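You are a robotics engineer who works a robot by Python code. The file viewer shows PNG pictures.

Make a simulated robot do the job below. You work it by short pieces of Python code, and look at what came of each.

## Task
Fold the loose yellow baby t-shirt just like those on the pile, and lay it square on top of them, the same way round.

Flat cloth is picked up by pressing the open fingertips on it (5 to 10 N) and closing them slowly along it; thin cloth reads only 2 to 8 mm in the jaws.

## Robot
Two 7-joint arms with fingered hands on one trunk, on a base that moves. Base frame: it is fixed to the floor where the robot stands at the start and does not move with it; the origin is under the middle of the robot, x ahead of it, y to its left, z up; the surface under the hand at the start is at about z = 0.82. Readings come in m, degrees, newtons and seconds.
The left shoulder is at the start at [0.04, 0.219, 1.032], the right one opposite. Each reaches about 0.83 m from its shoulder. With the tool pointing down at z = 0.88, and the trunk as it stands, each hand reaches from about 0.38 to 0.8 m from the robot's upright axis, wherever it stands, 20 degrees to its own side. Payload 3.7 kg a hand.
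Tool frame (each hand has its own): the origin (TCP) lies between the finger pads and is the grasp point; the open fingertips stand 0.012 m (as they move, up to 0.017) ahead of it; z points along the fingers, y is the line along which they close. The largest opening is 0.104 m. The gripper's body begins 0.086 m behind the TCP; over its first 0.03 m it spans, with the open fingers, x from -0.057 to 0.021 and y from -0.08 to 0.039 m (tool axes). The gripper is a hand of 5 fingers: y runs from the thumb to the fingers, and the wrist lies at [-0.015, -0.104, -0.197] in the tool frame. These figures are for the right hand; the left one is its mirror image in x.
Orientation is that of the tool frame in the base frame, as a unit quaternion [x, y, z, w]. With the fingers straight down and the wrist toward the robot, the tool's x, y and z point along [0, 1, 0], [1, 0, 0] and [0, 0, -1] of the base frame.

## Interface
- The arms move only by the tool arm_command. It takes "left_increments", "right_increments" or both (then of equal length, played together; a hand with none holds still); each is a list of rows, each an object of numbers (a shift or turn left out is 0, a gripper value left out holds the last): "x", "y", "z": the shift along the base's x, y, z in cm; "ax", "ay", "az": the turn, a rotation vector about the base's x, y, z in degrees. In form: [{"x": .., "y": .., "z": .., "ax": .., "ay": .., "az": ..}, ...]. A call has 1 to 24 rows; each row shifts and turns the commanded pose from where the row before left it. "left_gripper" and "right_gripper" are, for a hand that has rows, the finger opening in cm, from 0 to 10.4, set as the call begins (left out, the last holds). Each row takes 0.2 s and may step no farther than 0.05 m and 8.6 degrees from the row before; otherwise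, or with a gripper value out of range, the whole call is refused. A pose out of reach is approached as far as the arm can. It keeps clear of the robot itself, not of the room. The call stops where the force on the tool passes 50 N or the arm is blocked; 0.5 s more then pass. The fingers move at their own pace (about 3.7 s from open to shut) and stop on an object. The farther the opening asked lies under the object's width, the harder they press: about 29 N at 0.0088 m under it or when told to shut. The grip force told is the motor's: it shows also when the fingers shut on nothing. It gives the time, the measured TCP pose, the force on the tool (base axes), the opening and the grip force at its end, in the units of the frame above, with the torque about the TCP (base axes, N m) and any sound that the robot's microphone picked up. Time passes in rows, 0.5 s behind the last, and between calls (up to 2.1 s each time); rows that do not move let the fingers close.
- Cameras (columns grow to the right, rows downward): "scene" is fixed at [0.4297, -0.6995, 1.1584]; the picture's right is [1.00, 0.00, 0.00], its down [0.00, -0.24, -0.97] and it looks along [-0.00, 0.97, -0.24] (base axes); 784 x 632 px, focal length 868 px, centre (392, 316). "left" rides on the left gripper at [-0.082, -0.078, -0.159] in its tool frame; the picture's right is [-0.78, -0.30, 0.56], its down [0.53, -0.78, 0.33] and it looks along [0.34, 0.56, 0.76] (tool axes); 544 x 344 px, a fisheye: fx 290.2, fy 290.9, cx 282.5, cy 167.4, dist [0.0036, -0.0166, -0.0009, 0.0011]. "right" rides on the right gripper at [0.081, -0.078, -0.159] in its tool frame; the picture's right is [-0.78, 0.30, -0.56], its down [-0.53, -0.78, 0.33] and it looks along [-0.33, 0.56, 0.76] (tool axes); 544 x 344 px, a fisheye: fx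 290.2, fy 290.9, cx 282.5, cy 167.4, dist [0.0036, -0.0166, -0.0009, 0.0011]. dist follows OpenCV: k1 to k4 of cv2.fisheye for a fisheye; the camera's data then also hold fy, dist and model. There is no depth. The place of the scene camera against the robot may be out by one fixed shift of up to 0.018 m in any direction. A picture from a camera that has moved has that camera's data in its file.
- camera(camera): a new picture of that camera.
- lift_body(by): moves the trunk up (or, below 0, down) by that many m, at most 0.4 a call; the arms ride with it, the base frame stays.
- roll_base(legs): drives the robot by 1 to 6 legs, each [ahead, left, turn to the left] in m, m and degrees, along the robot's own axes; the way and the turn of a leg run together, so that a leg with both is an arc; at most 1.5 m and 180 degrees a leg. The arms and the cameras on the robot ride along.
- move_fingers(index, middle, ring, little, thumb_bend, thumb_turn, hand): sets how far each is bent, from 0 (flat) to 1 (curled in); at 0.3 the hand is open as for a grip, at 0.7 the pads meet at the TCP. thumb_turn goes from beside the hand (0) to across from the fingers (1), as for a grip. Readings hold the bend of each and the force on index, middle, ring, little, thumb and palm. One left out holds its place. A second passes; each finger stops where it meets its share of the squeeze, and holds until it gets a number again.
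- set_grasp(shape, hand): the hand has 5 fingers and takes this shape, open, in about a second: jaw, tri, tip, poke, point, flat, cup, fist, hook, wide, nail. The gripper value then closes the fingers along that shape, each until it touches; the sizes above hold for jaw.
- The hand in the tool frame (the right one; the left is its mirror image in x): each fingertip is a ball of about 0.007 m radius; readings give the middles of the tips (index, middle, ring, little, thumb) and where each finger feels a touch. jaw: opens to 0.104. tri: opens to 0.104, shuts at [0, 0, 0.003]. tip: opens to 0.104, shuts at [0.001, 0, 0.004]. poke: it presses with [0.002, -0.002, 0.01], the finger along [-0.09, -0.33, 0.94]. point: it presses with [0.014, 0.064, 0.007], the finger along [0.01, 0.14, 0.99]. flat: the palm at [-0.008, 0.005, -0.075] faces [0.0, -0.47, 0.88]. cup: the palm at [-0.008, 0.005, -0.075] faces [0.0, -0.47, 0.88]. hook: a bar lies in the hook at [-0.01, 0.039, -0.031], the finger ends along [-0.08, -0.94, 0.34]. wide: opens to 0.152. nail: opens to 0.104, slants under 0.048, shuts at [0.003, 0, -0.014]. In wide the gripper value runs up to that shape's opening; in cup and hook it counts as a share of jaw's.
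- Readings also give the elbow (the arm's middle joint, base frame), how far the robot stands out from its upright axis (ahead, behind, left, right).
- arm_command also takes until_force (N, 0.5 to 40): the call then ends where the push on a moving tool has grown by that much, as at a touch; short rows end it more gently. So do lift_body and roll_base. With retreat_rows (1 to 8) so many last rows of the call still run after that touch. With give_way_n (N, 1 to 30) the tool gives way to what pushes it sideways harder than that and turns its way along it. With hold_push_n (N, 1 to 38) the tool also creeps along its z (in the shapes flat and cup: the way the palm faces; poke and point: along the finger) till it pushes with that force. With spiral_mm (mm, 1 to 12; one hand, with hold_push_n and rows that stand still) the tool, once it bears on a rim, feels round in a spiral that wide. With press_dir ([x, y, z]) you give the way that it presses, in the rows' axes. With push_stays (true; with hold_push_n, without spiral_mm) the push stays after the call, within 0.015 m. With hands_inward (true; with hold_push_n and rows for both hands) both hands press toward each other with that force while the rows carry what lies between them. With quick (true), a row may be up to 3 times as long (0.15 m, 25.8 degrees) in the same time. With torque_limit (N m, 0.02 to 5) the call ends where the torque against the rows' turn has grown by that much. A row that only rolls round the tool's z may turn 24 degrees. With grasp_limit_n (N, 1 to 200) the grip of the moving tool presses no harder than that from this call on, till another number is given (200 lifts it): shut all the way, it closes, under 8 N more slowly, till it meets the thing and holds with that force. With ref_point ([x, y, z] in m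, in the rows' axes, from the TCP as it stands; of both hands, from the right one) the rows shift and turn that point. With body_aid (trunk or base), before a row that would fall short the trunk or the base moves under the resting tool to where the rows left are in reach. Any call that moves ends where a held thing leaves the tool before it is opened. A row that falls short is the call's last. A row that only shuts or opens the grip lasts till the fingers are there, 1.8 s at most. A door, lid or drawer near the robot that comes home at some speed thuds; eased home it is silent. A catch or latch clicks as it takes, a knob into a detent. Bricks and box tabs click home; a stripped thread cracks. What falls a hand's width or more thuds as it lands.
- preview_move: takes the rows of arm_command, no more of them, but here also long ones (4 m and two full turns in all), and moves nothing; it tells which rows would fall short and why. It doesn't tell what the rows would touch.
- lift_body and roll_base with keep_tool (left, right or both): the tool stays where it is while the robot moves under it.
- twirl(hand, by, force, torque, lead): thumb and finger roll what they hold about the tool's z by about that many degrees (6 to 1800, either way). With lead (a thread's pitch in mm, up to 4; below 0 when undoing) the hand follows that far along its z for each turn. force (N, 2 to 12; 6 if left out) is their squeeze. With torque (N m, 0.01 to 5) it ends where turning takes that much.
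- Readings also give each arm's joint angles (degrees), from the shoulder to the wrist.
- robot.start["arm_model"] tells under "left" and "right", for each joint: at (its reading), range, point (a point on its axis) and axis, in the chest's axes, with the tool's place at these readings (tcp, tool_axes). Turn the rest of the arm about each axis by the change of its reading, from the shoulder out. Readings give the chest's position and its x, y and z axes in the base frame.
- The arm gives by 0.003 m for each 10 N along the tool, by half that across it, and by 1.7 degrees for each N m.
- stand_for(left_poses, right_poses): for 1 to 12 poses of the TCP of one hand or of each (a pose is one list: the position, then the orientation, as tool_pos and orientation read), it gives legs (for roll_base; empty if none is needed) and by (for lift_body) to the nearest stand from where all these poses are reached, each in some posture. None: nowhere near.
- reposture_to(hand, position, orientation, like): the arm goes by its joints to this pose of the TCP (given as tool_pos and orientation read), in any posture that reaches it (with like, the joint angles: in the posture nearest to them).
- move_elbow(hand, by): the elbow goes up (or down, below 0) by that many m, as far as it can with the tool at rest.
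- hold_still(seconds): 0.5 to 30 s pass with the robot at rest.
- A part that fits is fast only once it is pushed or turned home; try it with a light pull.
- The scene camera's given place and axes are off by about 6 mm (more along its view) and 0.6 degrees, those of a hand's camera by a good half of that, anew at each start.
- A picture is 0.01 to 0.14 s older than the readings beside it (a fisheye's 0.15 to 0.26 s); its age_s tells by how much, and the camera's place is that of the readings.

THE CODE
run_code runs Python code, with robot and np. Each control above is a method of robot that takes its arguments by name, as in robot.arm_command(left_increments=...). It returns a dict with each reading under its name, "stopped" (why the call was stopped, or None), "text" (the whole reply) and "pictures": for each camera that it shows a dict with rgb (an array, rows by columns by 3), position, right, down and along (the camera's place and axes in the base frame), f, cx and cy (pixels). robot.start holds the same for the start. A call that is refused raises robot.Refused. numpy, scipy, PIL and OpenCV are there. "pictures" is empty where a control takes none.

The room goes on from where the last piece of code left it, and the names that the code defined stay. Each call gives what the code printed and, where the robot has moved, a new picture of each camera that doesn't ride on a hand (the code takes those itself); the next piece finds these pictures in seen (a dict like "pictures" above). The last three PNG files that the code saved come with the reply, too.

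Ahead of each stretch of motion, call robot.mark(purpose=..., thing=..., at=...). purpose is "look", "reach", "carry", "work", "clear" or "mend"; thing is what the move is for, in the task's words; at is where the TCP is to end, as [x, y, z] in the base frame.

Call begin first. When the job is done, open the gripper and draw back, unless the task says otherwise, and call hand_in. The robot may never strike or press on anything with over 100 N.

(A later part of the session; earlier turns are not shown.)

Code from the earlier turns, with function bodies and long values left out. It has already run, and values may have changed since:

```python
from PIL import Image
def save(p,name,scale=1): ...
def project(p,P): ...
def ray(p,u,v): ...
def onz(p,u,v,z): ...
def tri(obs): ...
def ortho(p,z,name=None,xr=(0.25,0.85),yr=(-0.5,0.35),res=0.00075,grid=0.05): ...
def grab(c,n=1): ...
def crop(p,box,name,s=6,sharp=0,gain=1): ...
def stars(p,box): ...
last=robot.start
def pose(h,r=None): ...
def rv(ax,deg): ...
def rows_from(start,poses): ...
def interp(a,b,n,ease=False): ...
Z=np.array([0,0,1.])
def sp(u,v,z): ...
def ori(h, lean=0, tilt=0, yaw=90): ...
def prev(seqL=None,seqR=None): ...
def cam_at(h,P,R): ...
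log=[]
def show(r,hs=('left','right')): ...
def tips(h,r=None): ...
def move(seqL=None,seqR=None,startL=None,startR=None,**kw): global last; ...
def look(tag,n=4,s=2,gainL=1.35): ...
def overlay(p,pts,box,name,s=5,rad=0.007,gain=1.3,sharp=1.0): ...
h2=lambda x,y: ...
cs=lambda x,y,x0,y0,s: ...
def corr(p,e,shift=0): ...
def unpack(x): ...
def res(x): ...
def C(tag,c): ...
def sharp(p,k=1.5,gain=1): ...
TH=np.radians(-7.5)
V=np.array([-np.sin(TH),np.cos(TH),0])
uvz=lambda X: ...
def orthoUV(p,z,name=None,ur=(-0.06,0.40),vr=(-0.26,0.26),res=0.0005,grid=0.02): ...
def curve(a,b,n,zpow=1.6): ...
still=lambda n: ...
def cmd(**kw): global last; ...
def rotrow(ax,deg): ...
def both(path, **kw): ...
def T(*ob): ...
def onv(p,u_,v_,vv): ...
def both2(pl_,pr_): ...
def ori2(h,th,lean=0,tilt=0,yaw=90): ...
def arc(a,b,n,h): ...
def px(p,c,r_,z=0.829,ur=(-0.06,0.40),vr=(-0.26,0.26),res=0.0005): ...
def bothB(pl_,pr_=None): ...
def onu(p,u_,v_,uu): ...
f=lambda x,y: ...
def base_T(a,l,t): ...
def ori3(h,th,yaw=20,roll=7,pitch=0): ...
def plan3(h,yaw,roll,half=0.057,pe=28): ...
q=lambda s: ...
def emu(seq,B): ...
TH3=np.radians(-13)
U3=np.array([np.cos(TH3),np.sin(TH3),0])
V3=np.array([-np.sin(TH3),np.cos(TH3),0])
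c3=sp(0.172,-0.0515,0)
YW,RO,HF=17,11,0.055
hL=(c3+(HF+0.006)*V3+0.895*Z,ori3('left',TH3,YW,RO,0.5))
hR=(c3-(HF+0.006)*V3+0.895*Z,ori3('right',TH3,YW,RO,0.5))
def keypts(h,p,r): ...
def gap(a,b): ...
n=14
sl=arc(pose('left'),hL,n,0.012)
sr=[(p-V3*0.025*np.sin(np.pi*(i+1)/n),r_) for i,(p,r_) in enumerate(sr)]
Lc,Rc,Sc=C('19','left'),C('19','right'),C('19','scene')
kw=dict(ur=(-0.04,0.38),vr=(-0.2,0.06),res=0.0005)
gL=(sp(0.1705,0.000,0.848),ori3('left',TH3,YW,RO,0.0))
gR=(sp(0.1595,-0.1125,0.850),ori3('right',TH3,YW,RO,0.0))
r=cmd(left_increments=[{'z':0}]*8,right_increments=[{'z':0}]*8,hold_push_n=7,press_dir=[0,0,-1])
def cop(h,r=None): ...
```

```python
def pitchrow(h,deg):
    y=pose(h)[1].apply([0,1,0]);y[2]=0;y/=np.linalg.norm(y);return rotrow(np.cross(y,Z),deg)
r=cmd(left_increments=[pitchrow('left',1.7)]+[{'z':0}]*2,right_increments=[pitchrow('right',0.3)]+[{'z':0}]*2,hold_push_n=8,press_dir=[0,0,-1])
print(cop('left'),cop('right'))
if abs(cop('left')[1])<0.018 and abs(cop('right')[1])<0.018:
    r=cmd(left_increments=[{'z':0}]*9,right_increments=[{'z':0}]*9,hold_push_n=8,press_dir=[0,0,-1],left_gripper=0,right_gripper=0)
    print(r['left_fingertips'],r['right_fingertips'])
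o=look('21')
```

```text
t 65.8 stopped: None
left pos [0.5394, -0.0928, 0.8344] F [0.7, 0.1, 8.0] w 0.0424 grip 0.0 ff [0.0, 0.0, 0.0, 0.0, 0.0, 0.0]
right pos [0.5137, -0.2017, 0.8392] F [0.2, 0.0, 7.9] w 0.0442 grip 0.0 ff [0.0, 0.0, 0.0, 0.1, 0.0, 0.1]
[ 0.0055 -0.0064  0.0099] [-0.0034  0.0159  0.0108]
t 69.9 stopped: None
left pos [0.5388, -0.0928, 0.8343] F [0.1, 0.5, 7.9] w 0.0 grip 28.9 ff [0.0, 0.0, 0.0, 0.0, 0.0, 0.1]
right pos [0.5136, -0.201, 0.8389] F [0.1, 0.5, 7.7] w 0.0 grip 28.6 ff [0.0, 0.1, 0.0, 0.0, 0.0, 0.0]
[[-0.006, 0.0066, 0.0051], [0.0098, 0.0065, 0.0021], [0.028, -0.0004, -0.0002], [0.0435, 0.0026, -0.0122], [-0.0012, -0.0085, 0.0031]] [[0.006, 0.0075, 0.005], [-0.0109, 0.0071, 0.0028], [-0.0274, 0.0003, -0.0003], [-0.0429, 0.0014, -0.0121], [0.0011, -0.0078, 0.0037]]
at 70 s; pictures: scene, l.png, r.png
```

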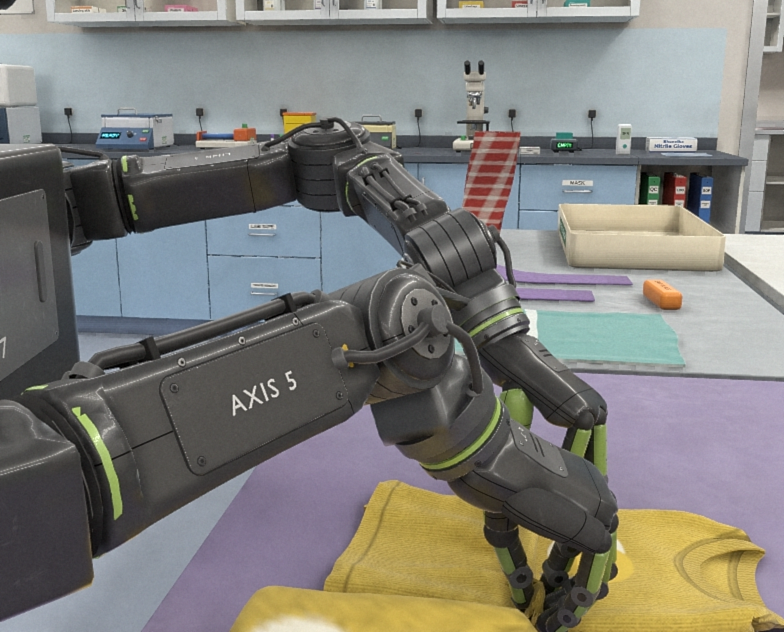

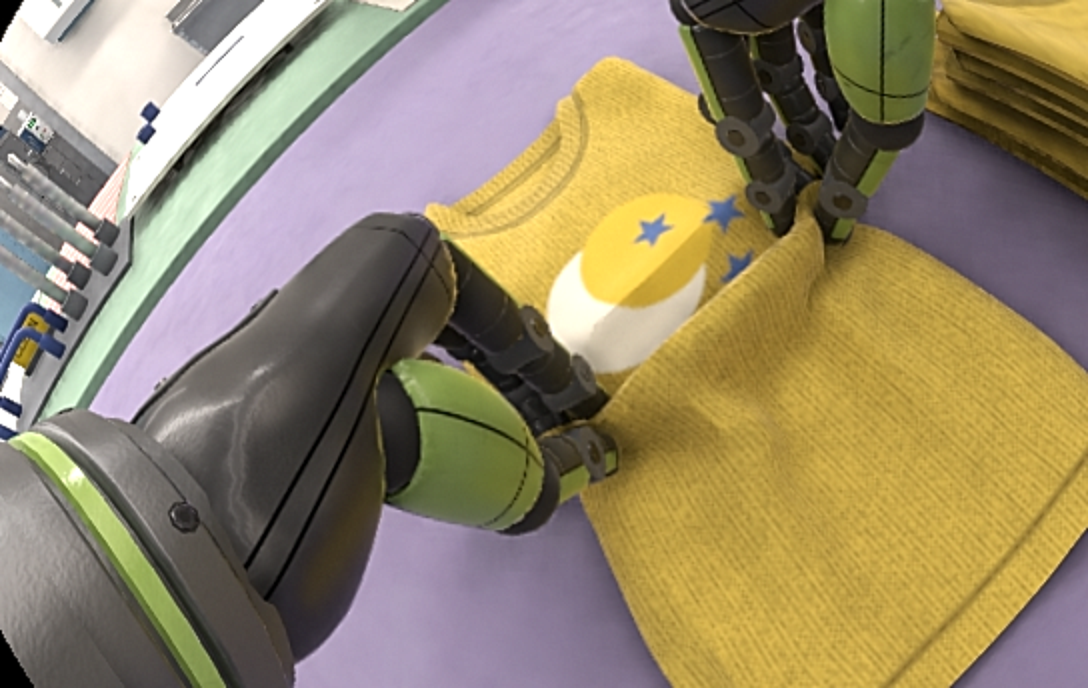

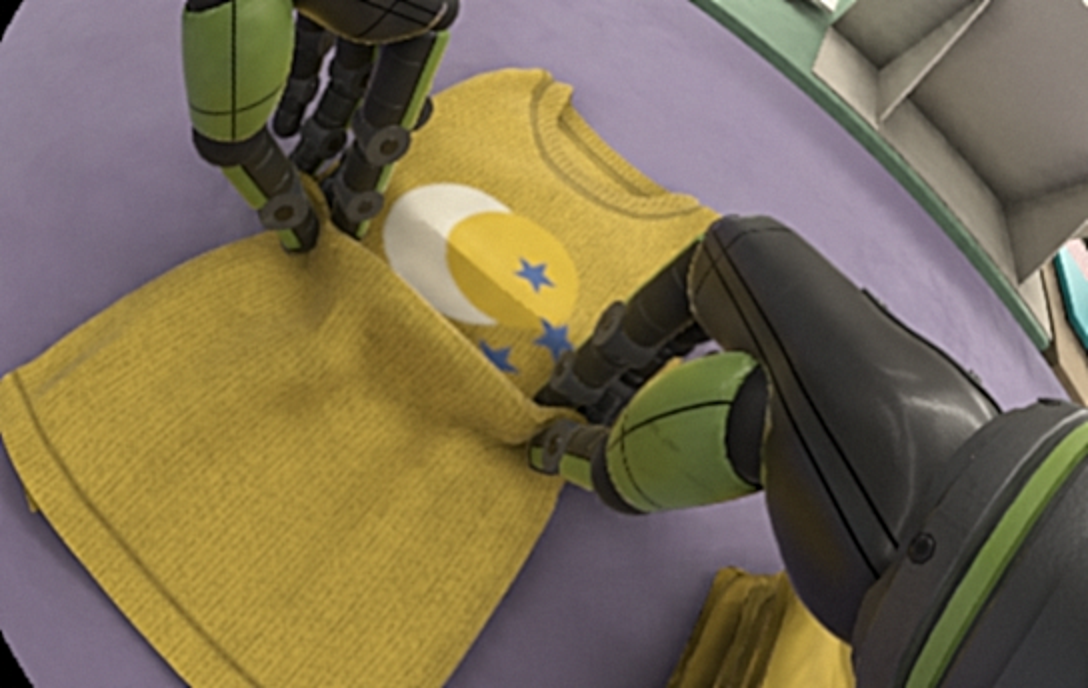

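```python
PL0,RL0=pose('left');PR0,RR0=pose('right')
def both3(path): return [(PL0+a*U3+c*Z,RL0) for a,c in path],[(PR0+a*U3+(c-0.003*min(1,c/0.03))*Z,RR0) for a,c in path]
sl,sr=both3([(0,0.007),(-0.002,0.02),(-0.005,0.038),(-0.009,0.058),(-0.013,0.078),(-0.016,0.094)])
robot.mark(purpose='work',thing='loose yellow t-shirt, lift it by the half line',at=[float(x) for x in sr[-1][0]+0.16*Z])
r=move(sl,sr)
o=look('22')
```

```text
t 71.7 stopped: None
left pos [0.5227, -0.0881, 0.9231] F [0.3, -0.5, 0.2] w 0.0 grip 28.8 ff [0.1, 0.0, 0.0, 0.0, 0.0, 0.1]
right pos [0.4973, -0.1984, 0.9253] F [0.3, 0.7, 0.2] w 0.0 grip 29.2 ff [0.0, 0.0, 0.1, 0.0, 0.0, 0.1]
at 72 s; pictures: scene, l.png, r.png
```

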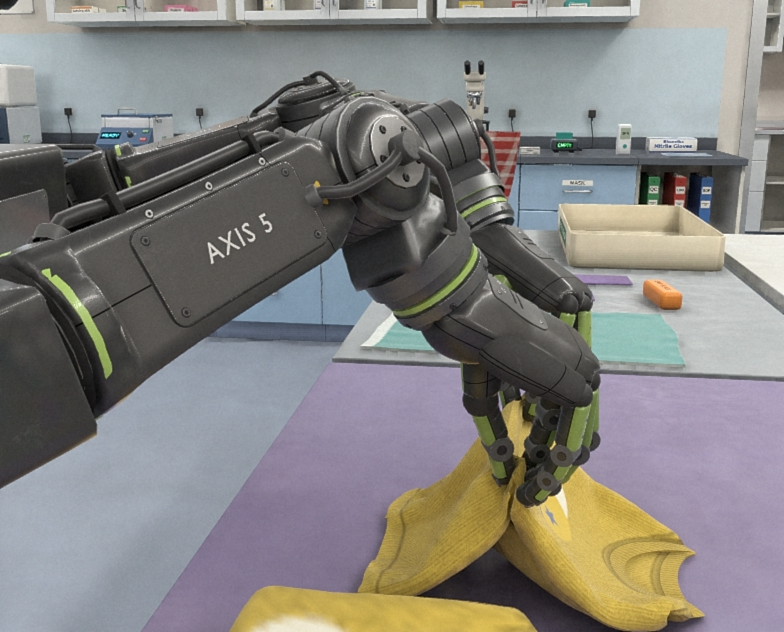

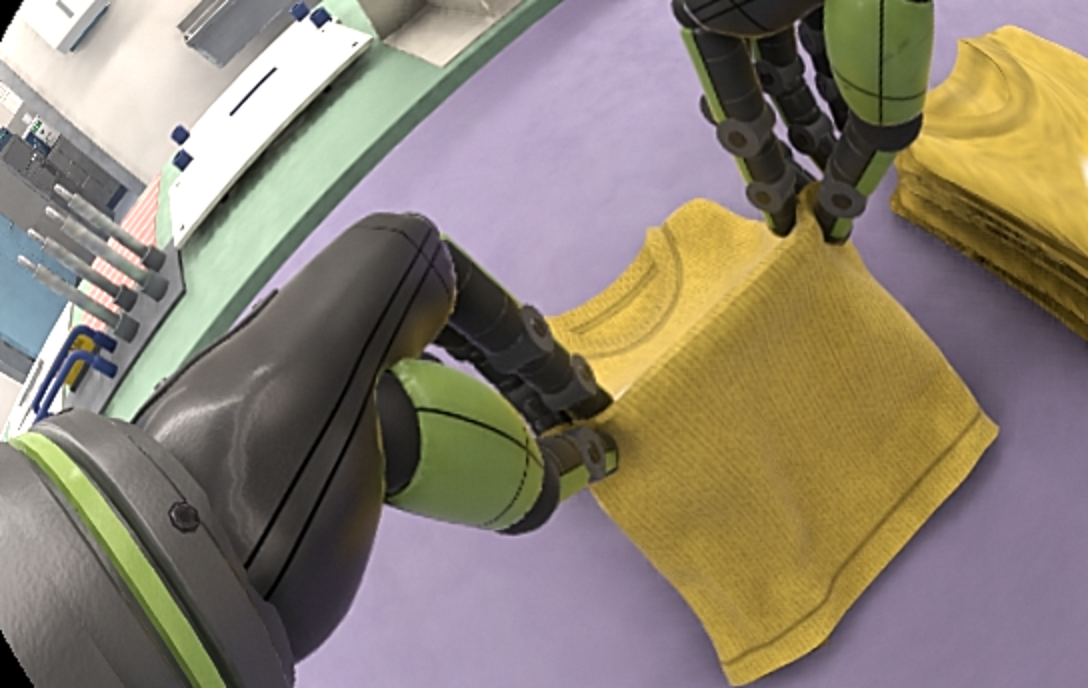

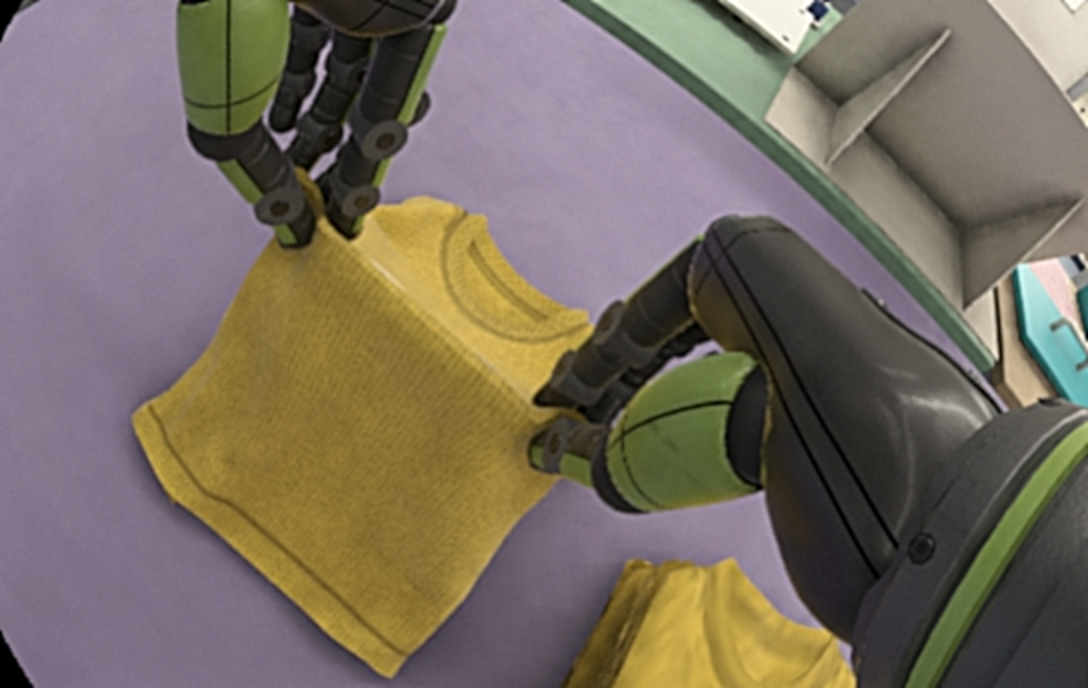

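```python
robot.mark(purpose='carry',thing='loose yellow t-shirt, folded in half',at=[float(x) for x in pose('right')[0]+0.16*Z])
r=robot.lift_body(by=0.16);last=r;log.append(r);show(r)
o=look('23')
```

```text
t 74.8 stopped: None
left pos [0.5232, -0.0886, 1.0826] F [0.6, -0.7, -0.1] w 0.0 grip 29.0 ff [0.0, 0.0, 0.0, 0.0, 0.0, 0.0]
right pos [0.4979, -0.199, 1.0844] F [1.0, 0.4, 0.3] w 0.0 grip 28.8 ff [0.0, 0.0, 0.1, 0.0, 0.0, 0.0]
at 75 s; pictures: scene, l.png, r.png
```

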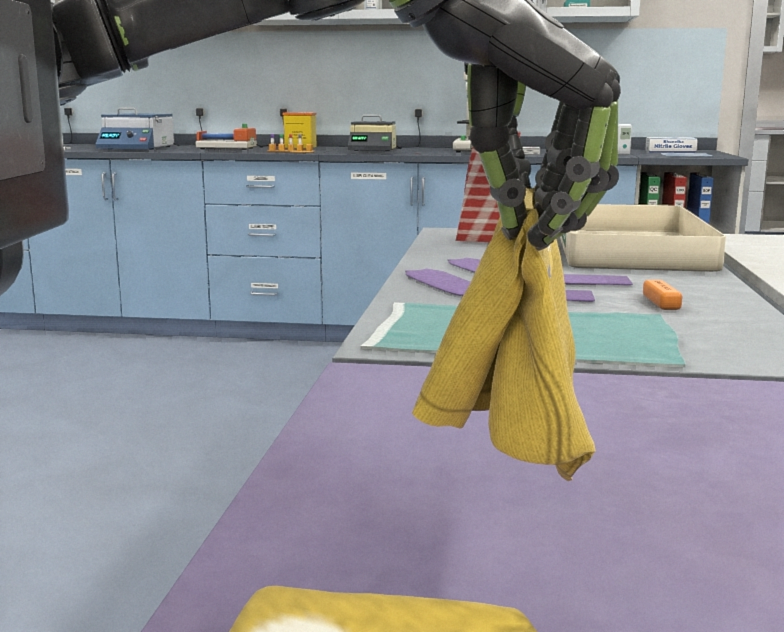

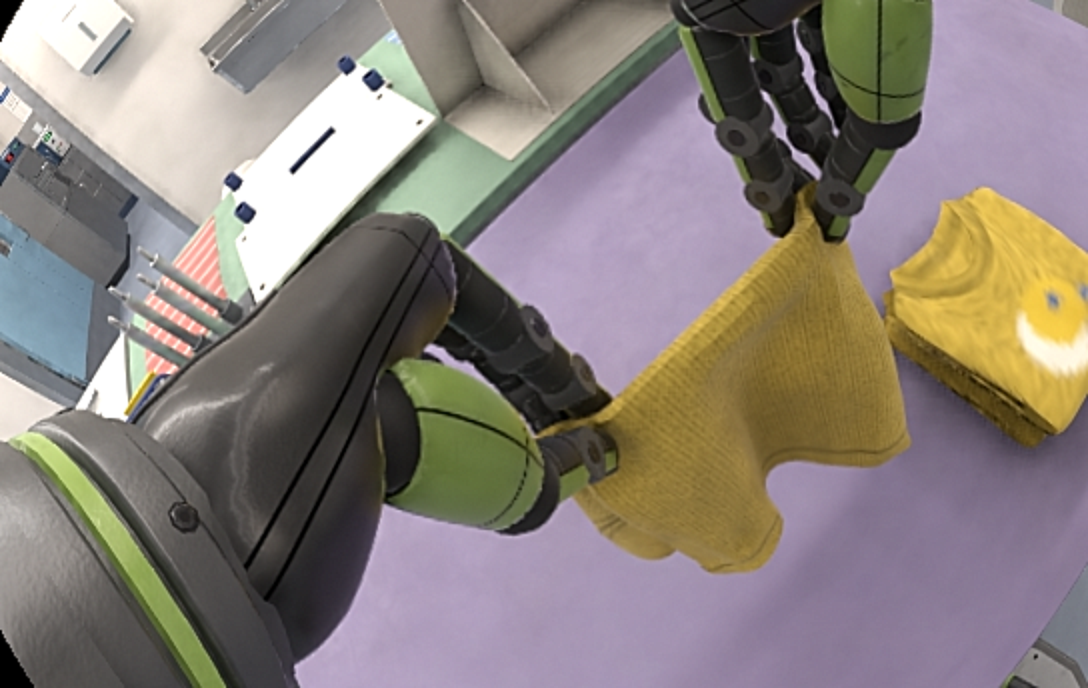

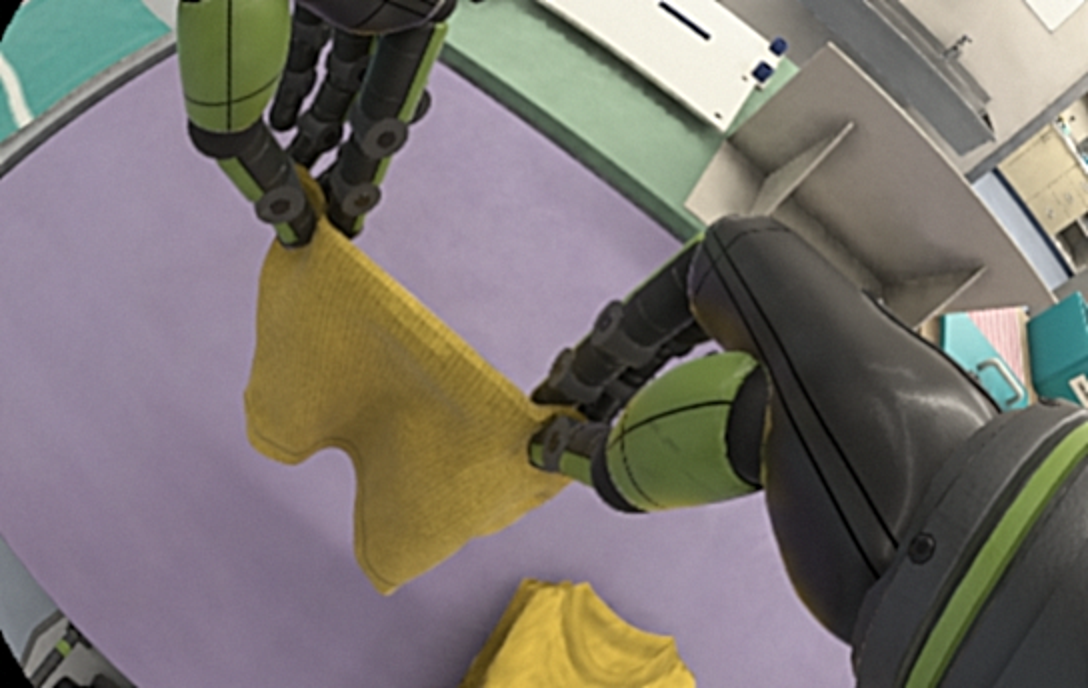

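```python
Lc,Rc,Sc=C('23','left'),C('23','right'),C('23','scene')
crop(Sc,(390,170,630,500),'a.png',4,0.6,1.25)
crop(Lc,(255,80,475,300),'b.png',5,0.8,1.5)
crop(Rc,(105,80,315,310),'c.png',5,1.5,1.5)
print('hem right corner',T((Lc,*h2(909,445)),(Rc,*h2(386,595)),(Sc,414,412)))
print('hem valley',T((Lc,*h2(767,474)),(Rc,*h2(349,452))))
print('hem left lobe',T((Lc,*h2(760,568)),(Rc,*h2(270,458))))
print(uvz(pose('left')[0]),uvz(pose('right')[0]))
for q in[(414,412),(463,428),(490,410),(492,440),(520,462),(555,464),(569,480),(595,452)]: print(q,onv(Sc,*q,-0.125),onv(Sc,*q,-0.10))
```

```text
hem right corner (array([ 0.0774, -0.1024,  0.9546]), [[1.7, -0.4], [-0.4, -2.3], [-0.7, 0.7]])
hem valley (array([ 0.1305, -0.0439,  0.9351]), [[0.6, 1.0], [0.9, -0.7]])
hem left lobe (array([ 0.1033, -0.0037,  0.8962]), [[-0.2, 0.4], [0.3, 0.1]])
[0.1546 0.0013 1.0826] [ 0.1439 -0.1115  1.0844]
(414, 412) [ 0.0802 -0.125   0.9637] [ 0.0776 -0.1     0.9542]
(463, 428) [ 0.1104 -0.125   0.955 ] [ 0.1093 -0.1     0.9452]
(490, 410) [ 0.1263 -0.125   0.9676] [ 0.126  -0.1     0.9583]
(492, 440) [ 0.1282 -0.125   0.9483] [ 0.128  -0.1     0.9381]
(520, 462) [ 0.1457 -0.125   0.935 ] [ 0.1463 -0.1     0.9241]
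(555, 464) [ 0.1667 -0.125   0.9351] [ 0.1684 -0.1     0.9242]
(569, 480) [ 0.1756 -0.125   0.9252] [ 0.1778 -0.1     0.9138]
(595, 452) [ 0.1899 -0.125   0.9445] [ 0.1928 -0.1     0.9341]
at 75 s; pictures: a.png, b.png, c.png
```

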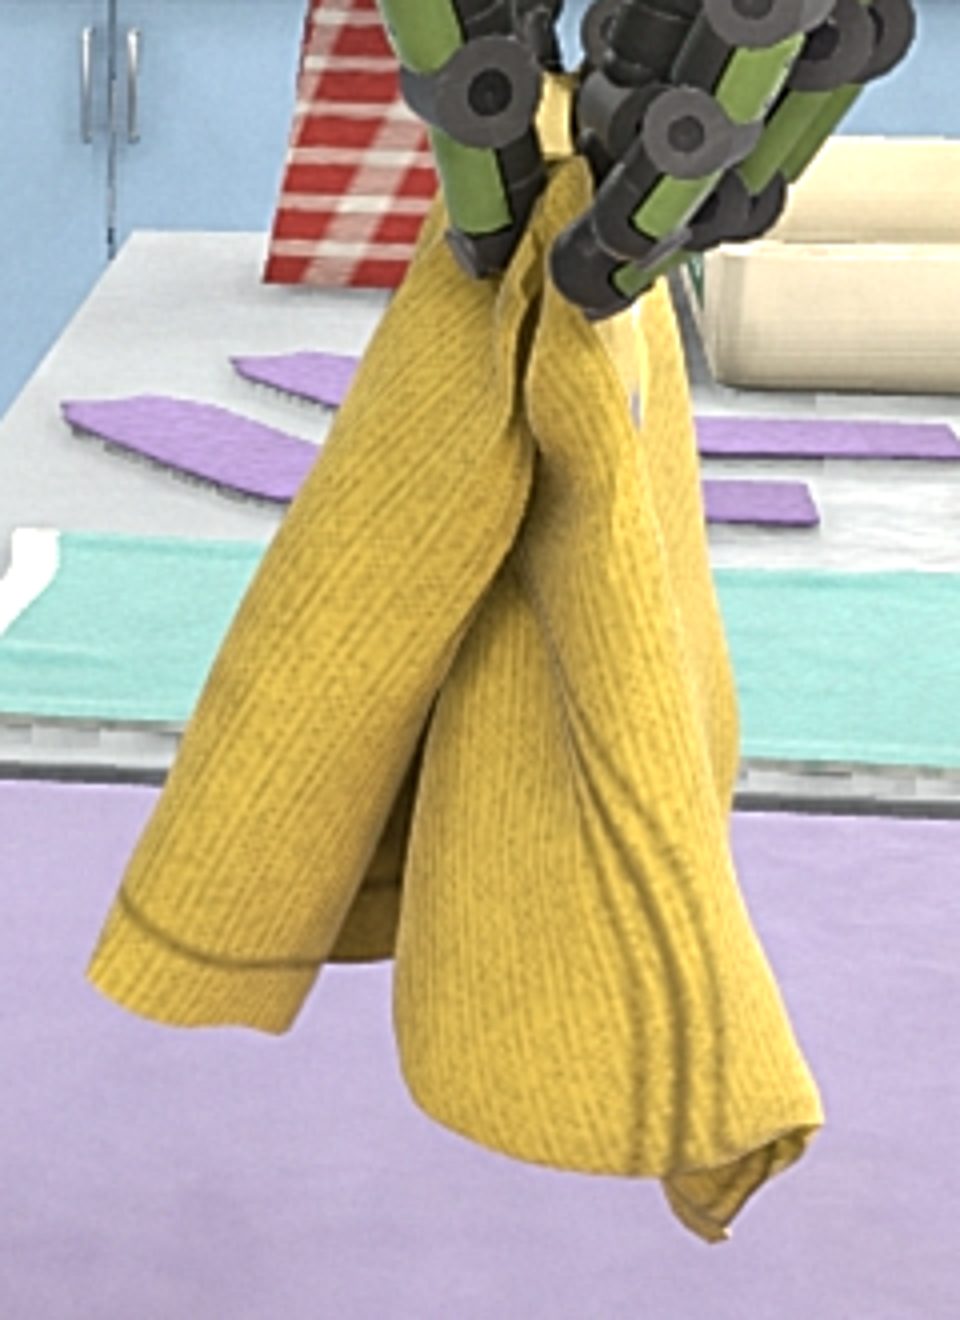

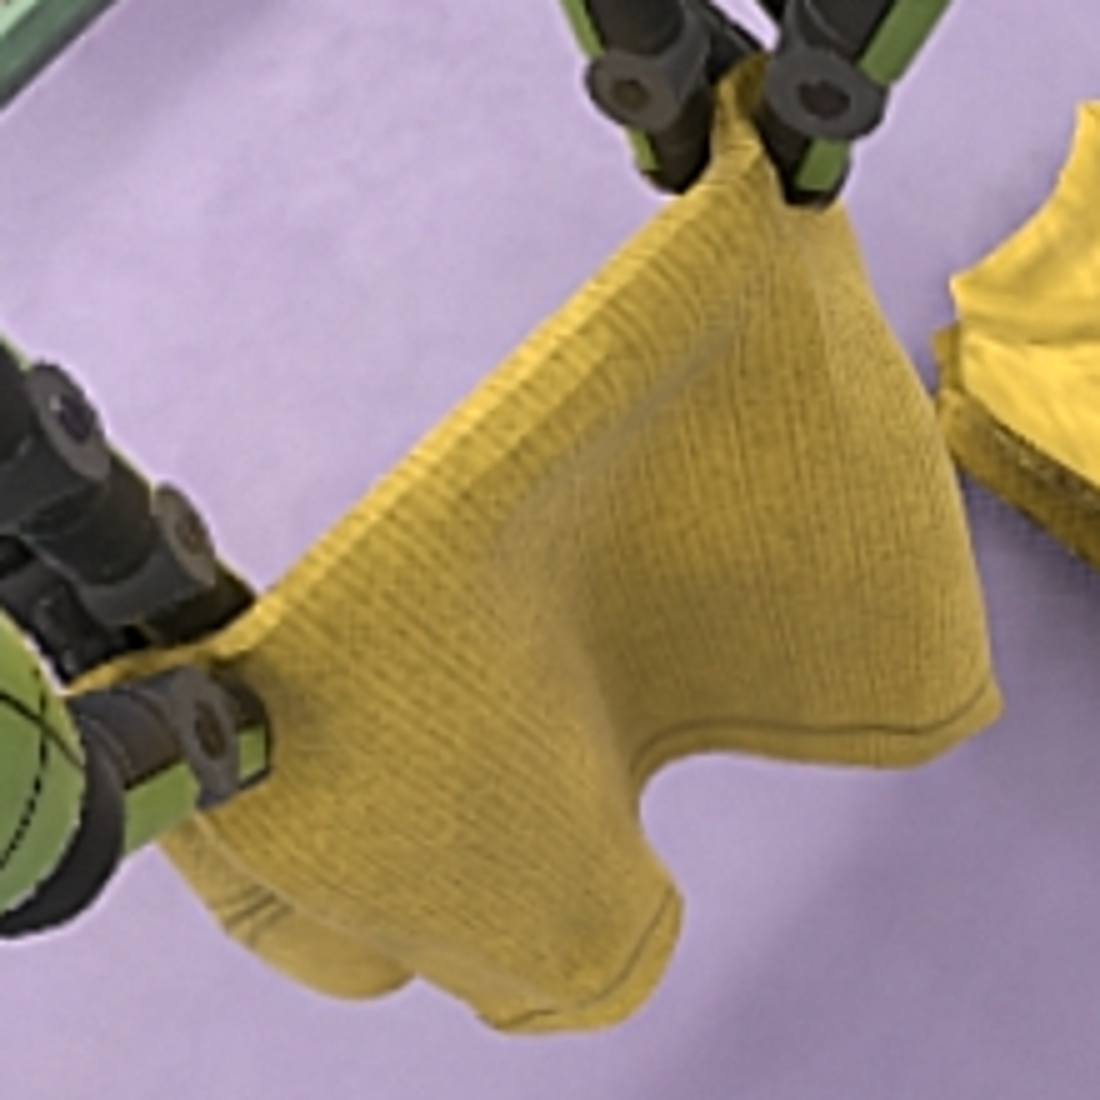

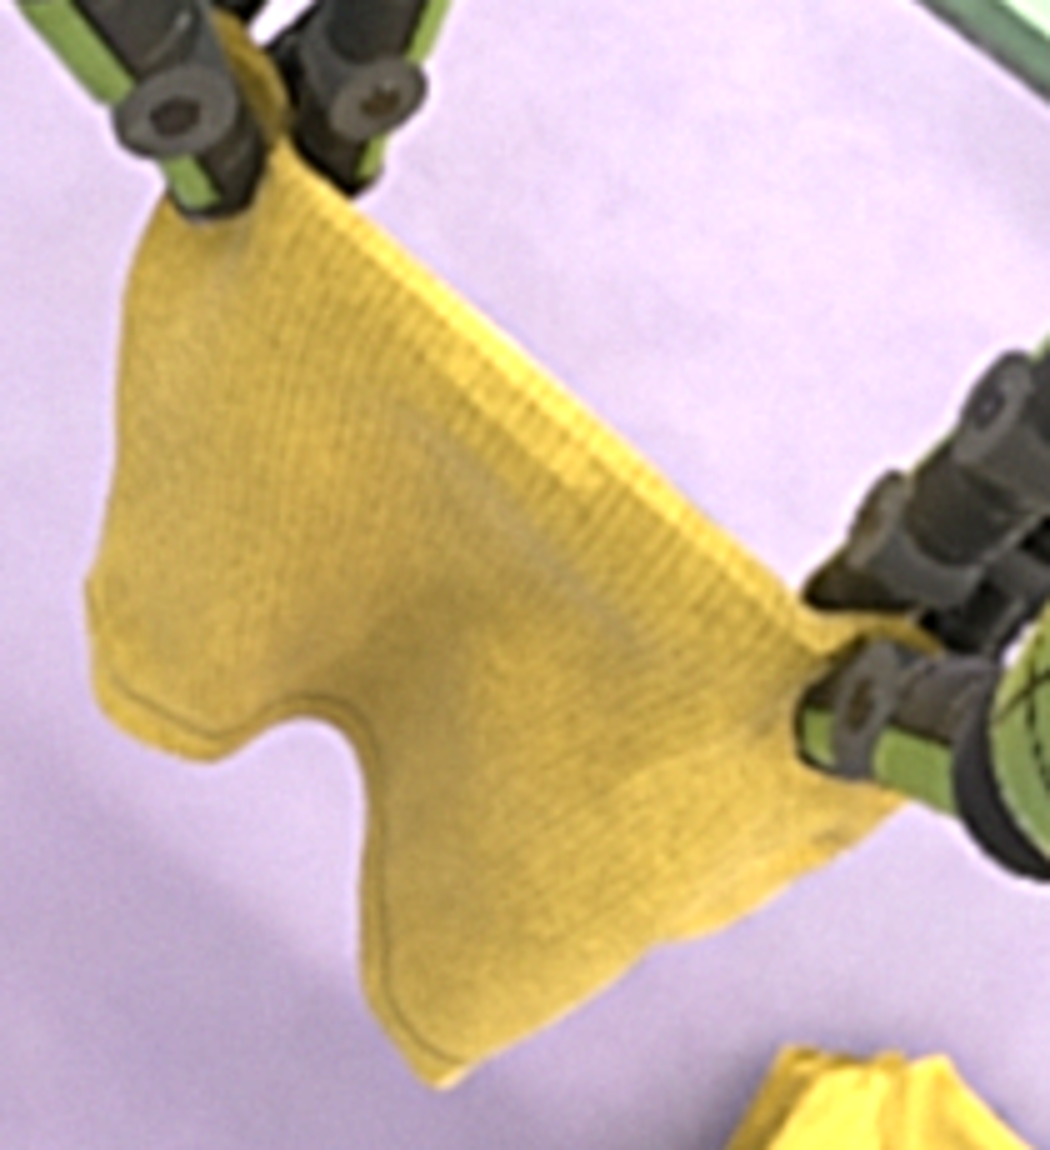

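```python
A_,B_=pose('left')[0]+0.008*Z,pose('right')[0]+0.008*Z
ax=(A_-B_)/np.linalg.norm(A_-B_);mid=(A_+B_)/2
def oncyl(p,u_,v_,rad):
    d=ray(p,u_,v_);o_=p['position']-mid;d2=d-(d@ax)*ax;o2=o_-(o_@ax)*ax
    a,b,c=d2@d2,2*o2@d2,o2@o2-rad**2;t=(-b+np.sqrt(b*b-4*a*c))/(2*a);X=o_+t*d
    return np.round([X@U3,X@V3,X[2]],3)
print('L');
for q in[(1000,712),(930,760),(850,768),(720,752),(660,768),(640,810),(680,890),(680,940),(635,1015),(560,1032),(505,1030),(480,1015),(415,975),(360,998),(290,980),(225,925)]: print(q,oncyl(Lc,255+q[0]/5,80+q[1]/5,0.157))
print('R')
for q in[(88,580),(95,690),(130,735),(210,762),(260,732),(310,716),(358,765),(366,850),(362,980),(400,1050),(443,1088),(560,1015),(640,947),(730,930)]: print(q,oncyl(Rc,105+q[0]/5,80+q[1]/5,0.157))
print('S')
for q in[(87,975),(170,1025),(240,1024),(288,1034),(330,962),(393,958)]:
    for vv in(-0.10,-0.125,0.0):
        X=onv(Sc,390+q[0]/4,170+q[1]/4,vv);Xw=sp(*X)-mid;print(q,vv,np.round([Xw@U3,Xw@V3,Xw[2],np.hypot(Xw@U3,Xw[2])],3),end='  ')
    print()
```

```text
L
(1000, 712) [-0.066 -0.054 -0.142]
(930, 760) [-0.062 -0.037 -0.144]
(850, 768) [-0.05  -0.025 -0.148]
(720, 752) [-0.026 -0.008 -0.155]
(660, 768) [-0.019  0.004 -0.156]
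(640, 810) [-0.023  0.013 -0.156]
(680, 890) [-0.043  0.019 -0.151]
(680, 940) [-0.052  0.026 -0.149]
(635, 1015) [-0.058  0.043 -0.147]
(560, 1032) [-0.049  0.057 -0.15 ]
(505, 1030) [-0.041  0.066 -0.153]
(480, 1015) [-0.034  0.068 -0.154]
(415, 975) [-0.017  0.074 -0.157]
(360, 998) [-0.013  0.087 -0.158]
(290, 980) [ 0.001  0.097 -0.159]
(225, 925) [ 0.021  0.102 -0.157]
R
(88, 580) [-0.04   0.074 -0.153]
(95, 690) [-0.057  0.053 -0.147]
(130, 735) [-0.058  0.04  -0.146]
(210, 762) [-0.049  0.025 -0.149]
(260, 732) [-0.036  0.022 -0.153]
(310, 716) [-0.025  0.017 -0.155]
(358, 765) [-0.026  0.002 -0.155]
(366, 850) [-0.039 -0.012 -0.152]
(362, 980) [-0.062 -0.03  -0.144]
(400, 1050) [-0.068 -0.045 -0.141]
(443, 1088) [-0.068 -0.057 -0.141]
(560, 1015) [-0.038 -0.067 -0.151]
(640, 947) [-0.013 -0.071 -0.155]
(730, 930) [ 0.004 -0.085 -0.156]
S
(87, 975) -0.1 [-0.068 -0.052 -0.139  0.155]  (87, 975) -0.125 [-0.063 -0.076 -0.129  0.144]  (87, 975) 0.0 [-0.089  0.047 -0.177  0.198]  
(170, 1025) -0.1 [-0.055 -0.05  -0.146  0.156]  (170, 1025) -0.125 [-0.051 -0.075 -0.136  0.145]  (170, 1025) 0.0 [-0.073  0.048 -0.186  0.2  ]  
(240, 1024) -0.1 [-0.044 -0.049 -0.145  0.152]  (240, 1024) -0.125 [-0.04  -0.074 -0.136  0.141]  (240, 1024) 0.0 [-0.059  0.05  -0.185  0.194]  
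(288, 1034) -0.1 [-0.036 -0.049 -0.147  0.151]  (288, 1034) -0.125 [-0.033 -0.073 -0.137  0.141]  (288, 1034) 0.0 [-0.05   0.051 -0.186  0.193]  
(330, 962) -0.1 [-0.03  -0.048 -0.134  0.137]  (330, 962) -0.125 [-0.027 -0.073 -0.125  0.128]  (330, 962) 0.0 [-0.043  0.051 -0.171  0.177]  
(393, 958) -0.1 [-0.02  -0.047 -0.133  0.134]  (393, 958) -0.125 [-0.017 -0.072 -0.124  0.125]  (393, 958) 0.0 [-0.031  0.052 -0.17   0.173]
at 75 s; pictures: none, as the robot has not moved
```

```python
PLc,RLc=pose('left');PRc,RRc=pose('right');M0=(PLc+PRc)/2
print('sep',np.linalg.norm(PLc-PRc),'ridge yaw',np.degrees(np.arctan2(*(PLc-PRc)[[1,0]]))-90)
YAW0=np.arctan2(*(PLc-PRc)[[1,0]])-np.pi/2
PV=-0.2655
def lay(path,yaw=TH):
    sl=[];sr=[]
    for u,v,z,pit,*k in path:
        kk=k[0] if k else 1
        D=rv(V,-pit)*rv(Z,np.degrees(yaw-YAW0)*kk) if pit else rv(Z,np.degrees(yaw-YAW0)*kk+1e-9)
        m=sp(u,v,z);sl.append((m+D.apply(PLc-M0),D*RLc));sr.append((m+D.apply(PRc-M0),D*RRc))
    return sl,sr
test=[(0.19,-0.16,1.08,0),(0.225,PV,1.06,0),(0.225,PV,1.02,0),(0.15,PV,1.01,10),(0.08,PV,0.97,18),(0.0,PV,0.905,25),(-0.015,PV,0.90,25),(-0.04,PV,0.94,25),(-0.02,PV,1.0,15)]
for B in[(0,0,0,0),(0,0,-10,0),(0,0,-15,0),(0,0,-20,0),(0,0,-25,0)]:
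    sl,sr=lay(test)
    # start from where the hands would stand relative to the turned base
    r=robot.preview_move(left_increments=rows_from(pose('left'),emu([pose('left')]+sl,B)),right_increments=rows_from(pose('right'),emu([pose('right')]+sr,B)))
    print(B,[l[:170] for l in r['text'].split('\n') if 'fingertips' not in l])
kw=dict(ur=(-0.04,0.22),vr=(-0.38,-0.16),res=0.00035)
Image.fromarray(np.hstack([orthoUV(sharp(Lc,0.7,1.2),0.876,**kw),orthoUV(sharp(Rc),0.876,**kw)])).save('a.png')
```

```text
sep 0.11327616695492482 ridge yaw -12.907408671265827
(0, 0, 0, 0) ['left hand would fall short: row 3, 4, 5 (row 3: joint 2 at its end (1 is at the shoulder); short by 0.042 m and 0.0 degrees; another posture of the arm reaches the last p']
(0, 0, -10, 0) ['every row is in reach']
(0, 0, -15, 0) ['every row is in reach']
(0, 0, -20, 0) ['every row is in reach']
(0, 0, -25, 0) ['every row is in reach']
at 77 s; pictures: scene, a.png
```

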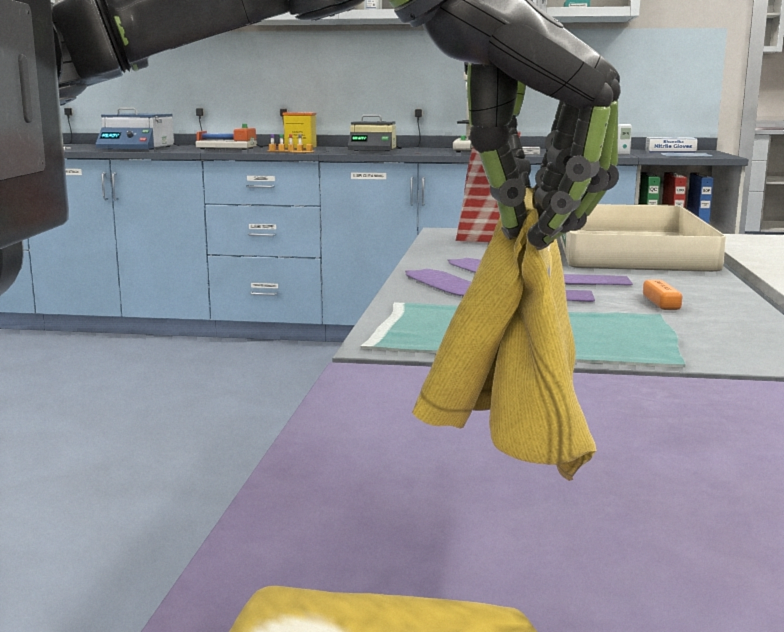

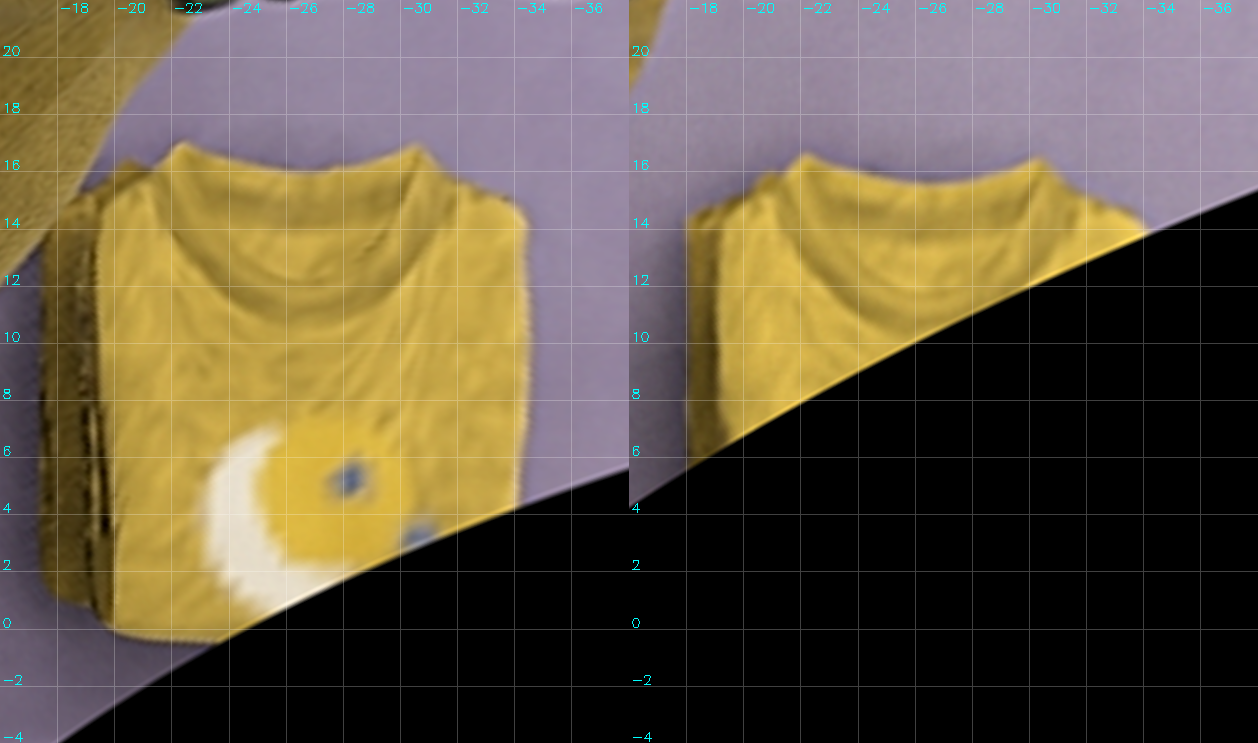

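```python
PV=-0.267
robot.mark(purpose='carry',thing='loose yellow t-shirt, to the pile',at=[float(x) for x in sp(0.225,PV-0.0566,1.07)])
r=robot.roll_base(legs=[[0,0,-14]]);last=r;log.append(r);show(r);print(r['robot x, y, heading'])
(tl_,),(tr_,)=lay([(0.228,PV,1.072,0)])
sl=arc(pose('left'),tl_,8,0.004);sr=arc(pose('right'),tr_,8,0.004)
pv=prev(sl,sr)
if 'every row' in pv['text'] and not r['stopped']:
    r=move(sl,sr)
o=look('24')
```

```text
t 78.3 stopped: None
left pos [0.4878, -0.2104, 1.0832] F [0.6, -0.3, -0.2] w 0.0 grip 29.0 ff [0.0, 0.0, 0.0, 0.1, 0.1, 0.0]
right pos [0.4367, -0.3113, 1.0847] F [0.6, -0.1, -0.4] w 0.0 grip 29.2 ff [0.0, 0.0, 0.0, 0.0, 0.0, 0.0]
[0.0014, -0.002, -13.9]
every row is in reach
left fingertips at the last pose, as now bent (base frame): [[0.571, -0.317, 1.068], [0.577, -0.302, 1.066], [0.579, -0.283, 1.066], [0.588, -0.268, 1.075], [0.559, -0.307, 1.069]]
right fingertips at the last pose, as now bent (base frame): [[0.559, -0.411, 1.069], [0.562, -0.428, 1.067], [0.557, -0.447, 1.068], [0.561, -0.464, 1.077], [0.546, -0.421, 1.069]]
t 81.1 stopped: None
left pos [0.5683, -0.308, 1.0717] F [0.3, -0.6, -0.4] w 0.0 grip 28.9 ff [0.1, 0.0, 0.0, 0.0, 0.0, 0.0]
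right pos [0.5529, -0.4205, 1.0729] F [0.5, 0.5, 0.0] w 0.0 grip 28.8 ff [0.0, 0.1, 0.0, 0.0, 0.1, 0.0]
at 82 s; pictures: scene, l.png, r.png
```

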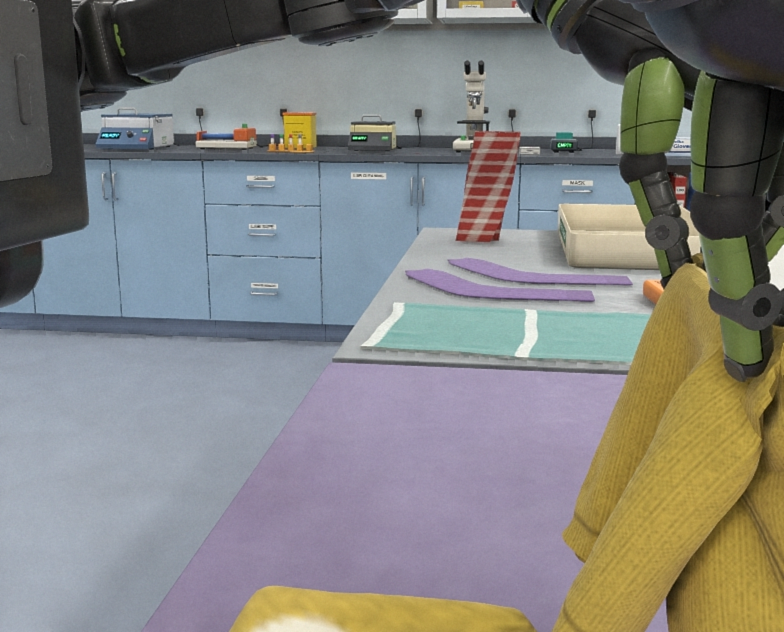

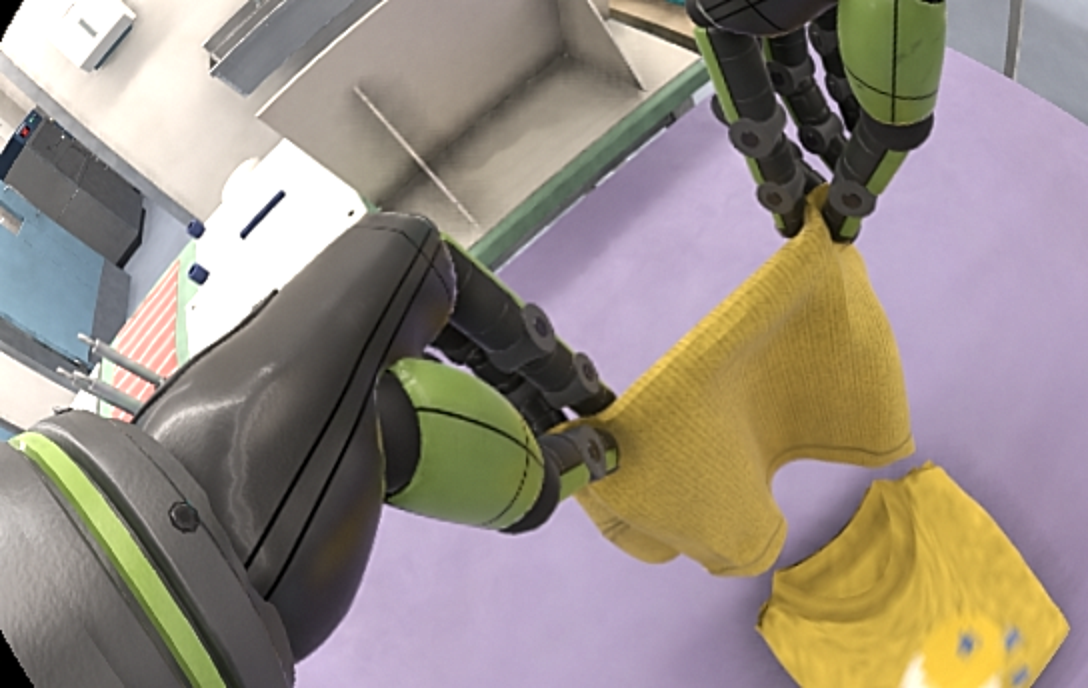

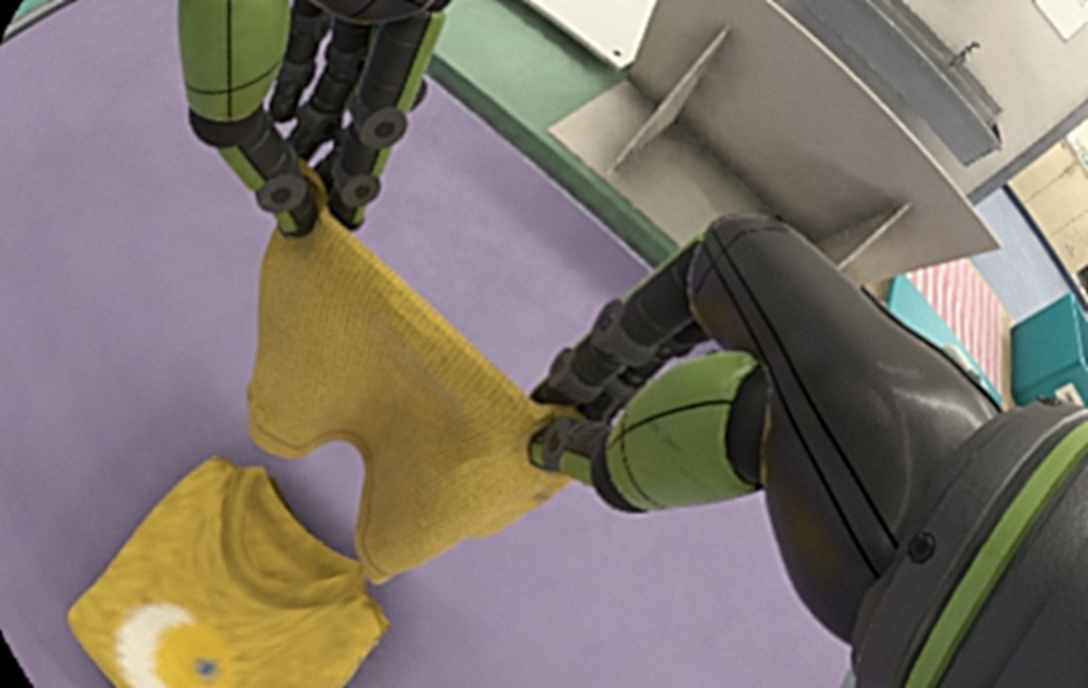

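```python
Lc,Rc,Sc=C('24','left'),C('24','right'),C('24','scene')
kw=dict(ur=(-0.04,0.22),vr=(-0.38,-0.16),res=0.00035)
Image.fromarray(np.hstack([orthoUV(sharp(Lc,0.7,1.2),0.874,**kw),orthoUV(sharp(Rc),0.874,**kw)])).save('a.png')
print('star1',T((Lc,*h2(966,644)),(Rc,*h2(206,667))))
print('collarL',T((Lc,*h2(775,571)),(Rc,*h2(263,467))),'collarR',T((Lc,*h2(875,481)),(Rc,*h2(362,563))))
L23,R23=C('23','left'),C('23','right')
print('collarL wide',T((Lc,*h2(775,571)),(L23,*h2(891,273))),'collarR wide',T((Lc,*h2(875,481)),(L23,*h2(944,201))),'star',T((Lc,*h2(966,644)),(L23,*h2(1051,300))))
print('hem right corner',T((Lc,*h2(914,450)),(Rc,*h2(375,582))),'valley',T((Lc,*h2(772,472)),(Rc,*h2(352,447))))
crop(Sc,(540,250,784,632),'b.png',3,0.6,1.25)
```

```text
star1 (array([ 0.0576, -0.2771,  0.9025]), [[0.1, 0.3], [0.2, -0.1]])
collarL (array([ 0.1672, -0.2261,  0.9103]), [[0.1, 0.3], [0.2, -0.2]]) collarR (array([ 0.1671, -0.3031,  0.8977]), [[-0.2, -0.3], [-0.3, 0.3]])
collarL wide (array([ 0.1713, -0.2262,  0.8697]), [[0.5, 0.3], [-0.5, -0.1]]) collarR wide (array([ 0.1686, -0.3083,  0.8745]), [[0.4, 0.2], [-0.3, -0.0]]) star (array([ 0.0529, -0.2807,  0.8773]), [[-0.3, -0.1], [0.2, 0.1]])
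hem right corner (array([ 0.1574, -0.3132,  0.9622]), [[-0.7, -0.8], [-0.8, 0.8]]) valley (array([ 0.205 , -0.2589,  0.9403]), [[-0.4, -0.4], [-0.4, 0.4]])
at 82 s; pictures: a.png, b.png
```

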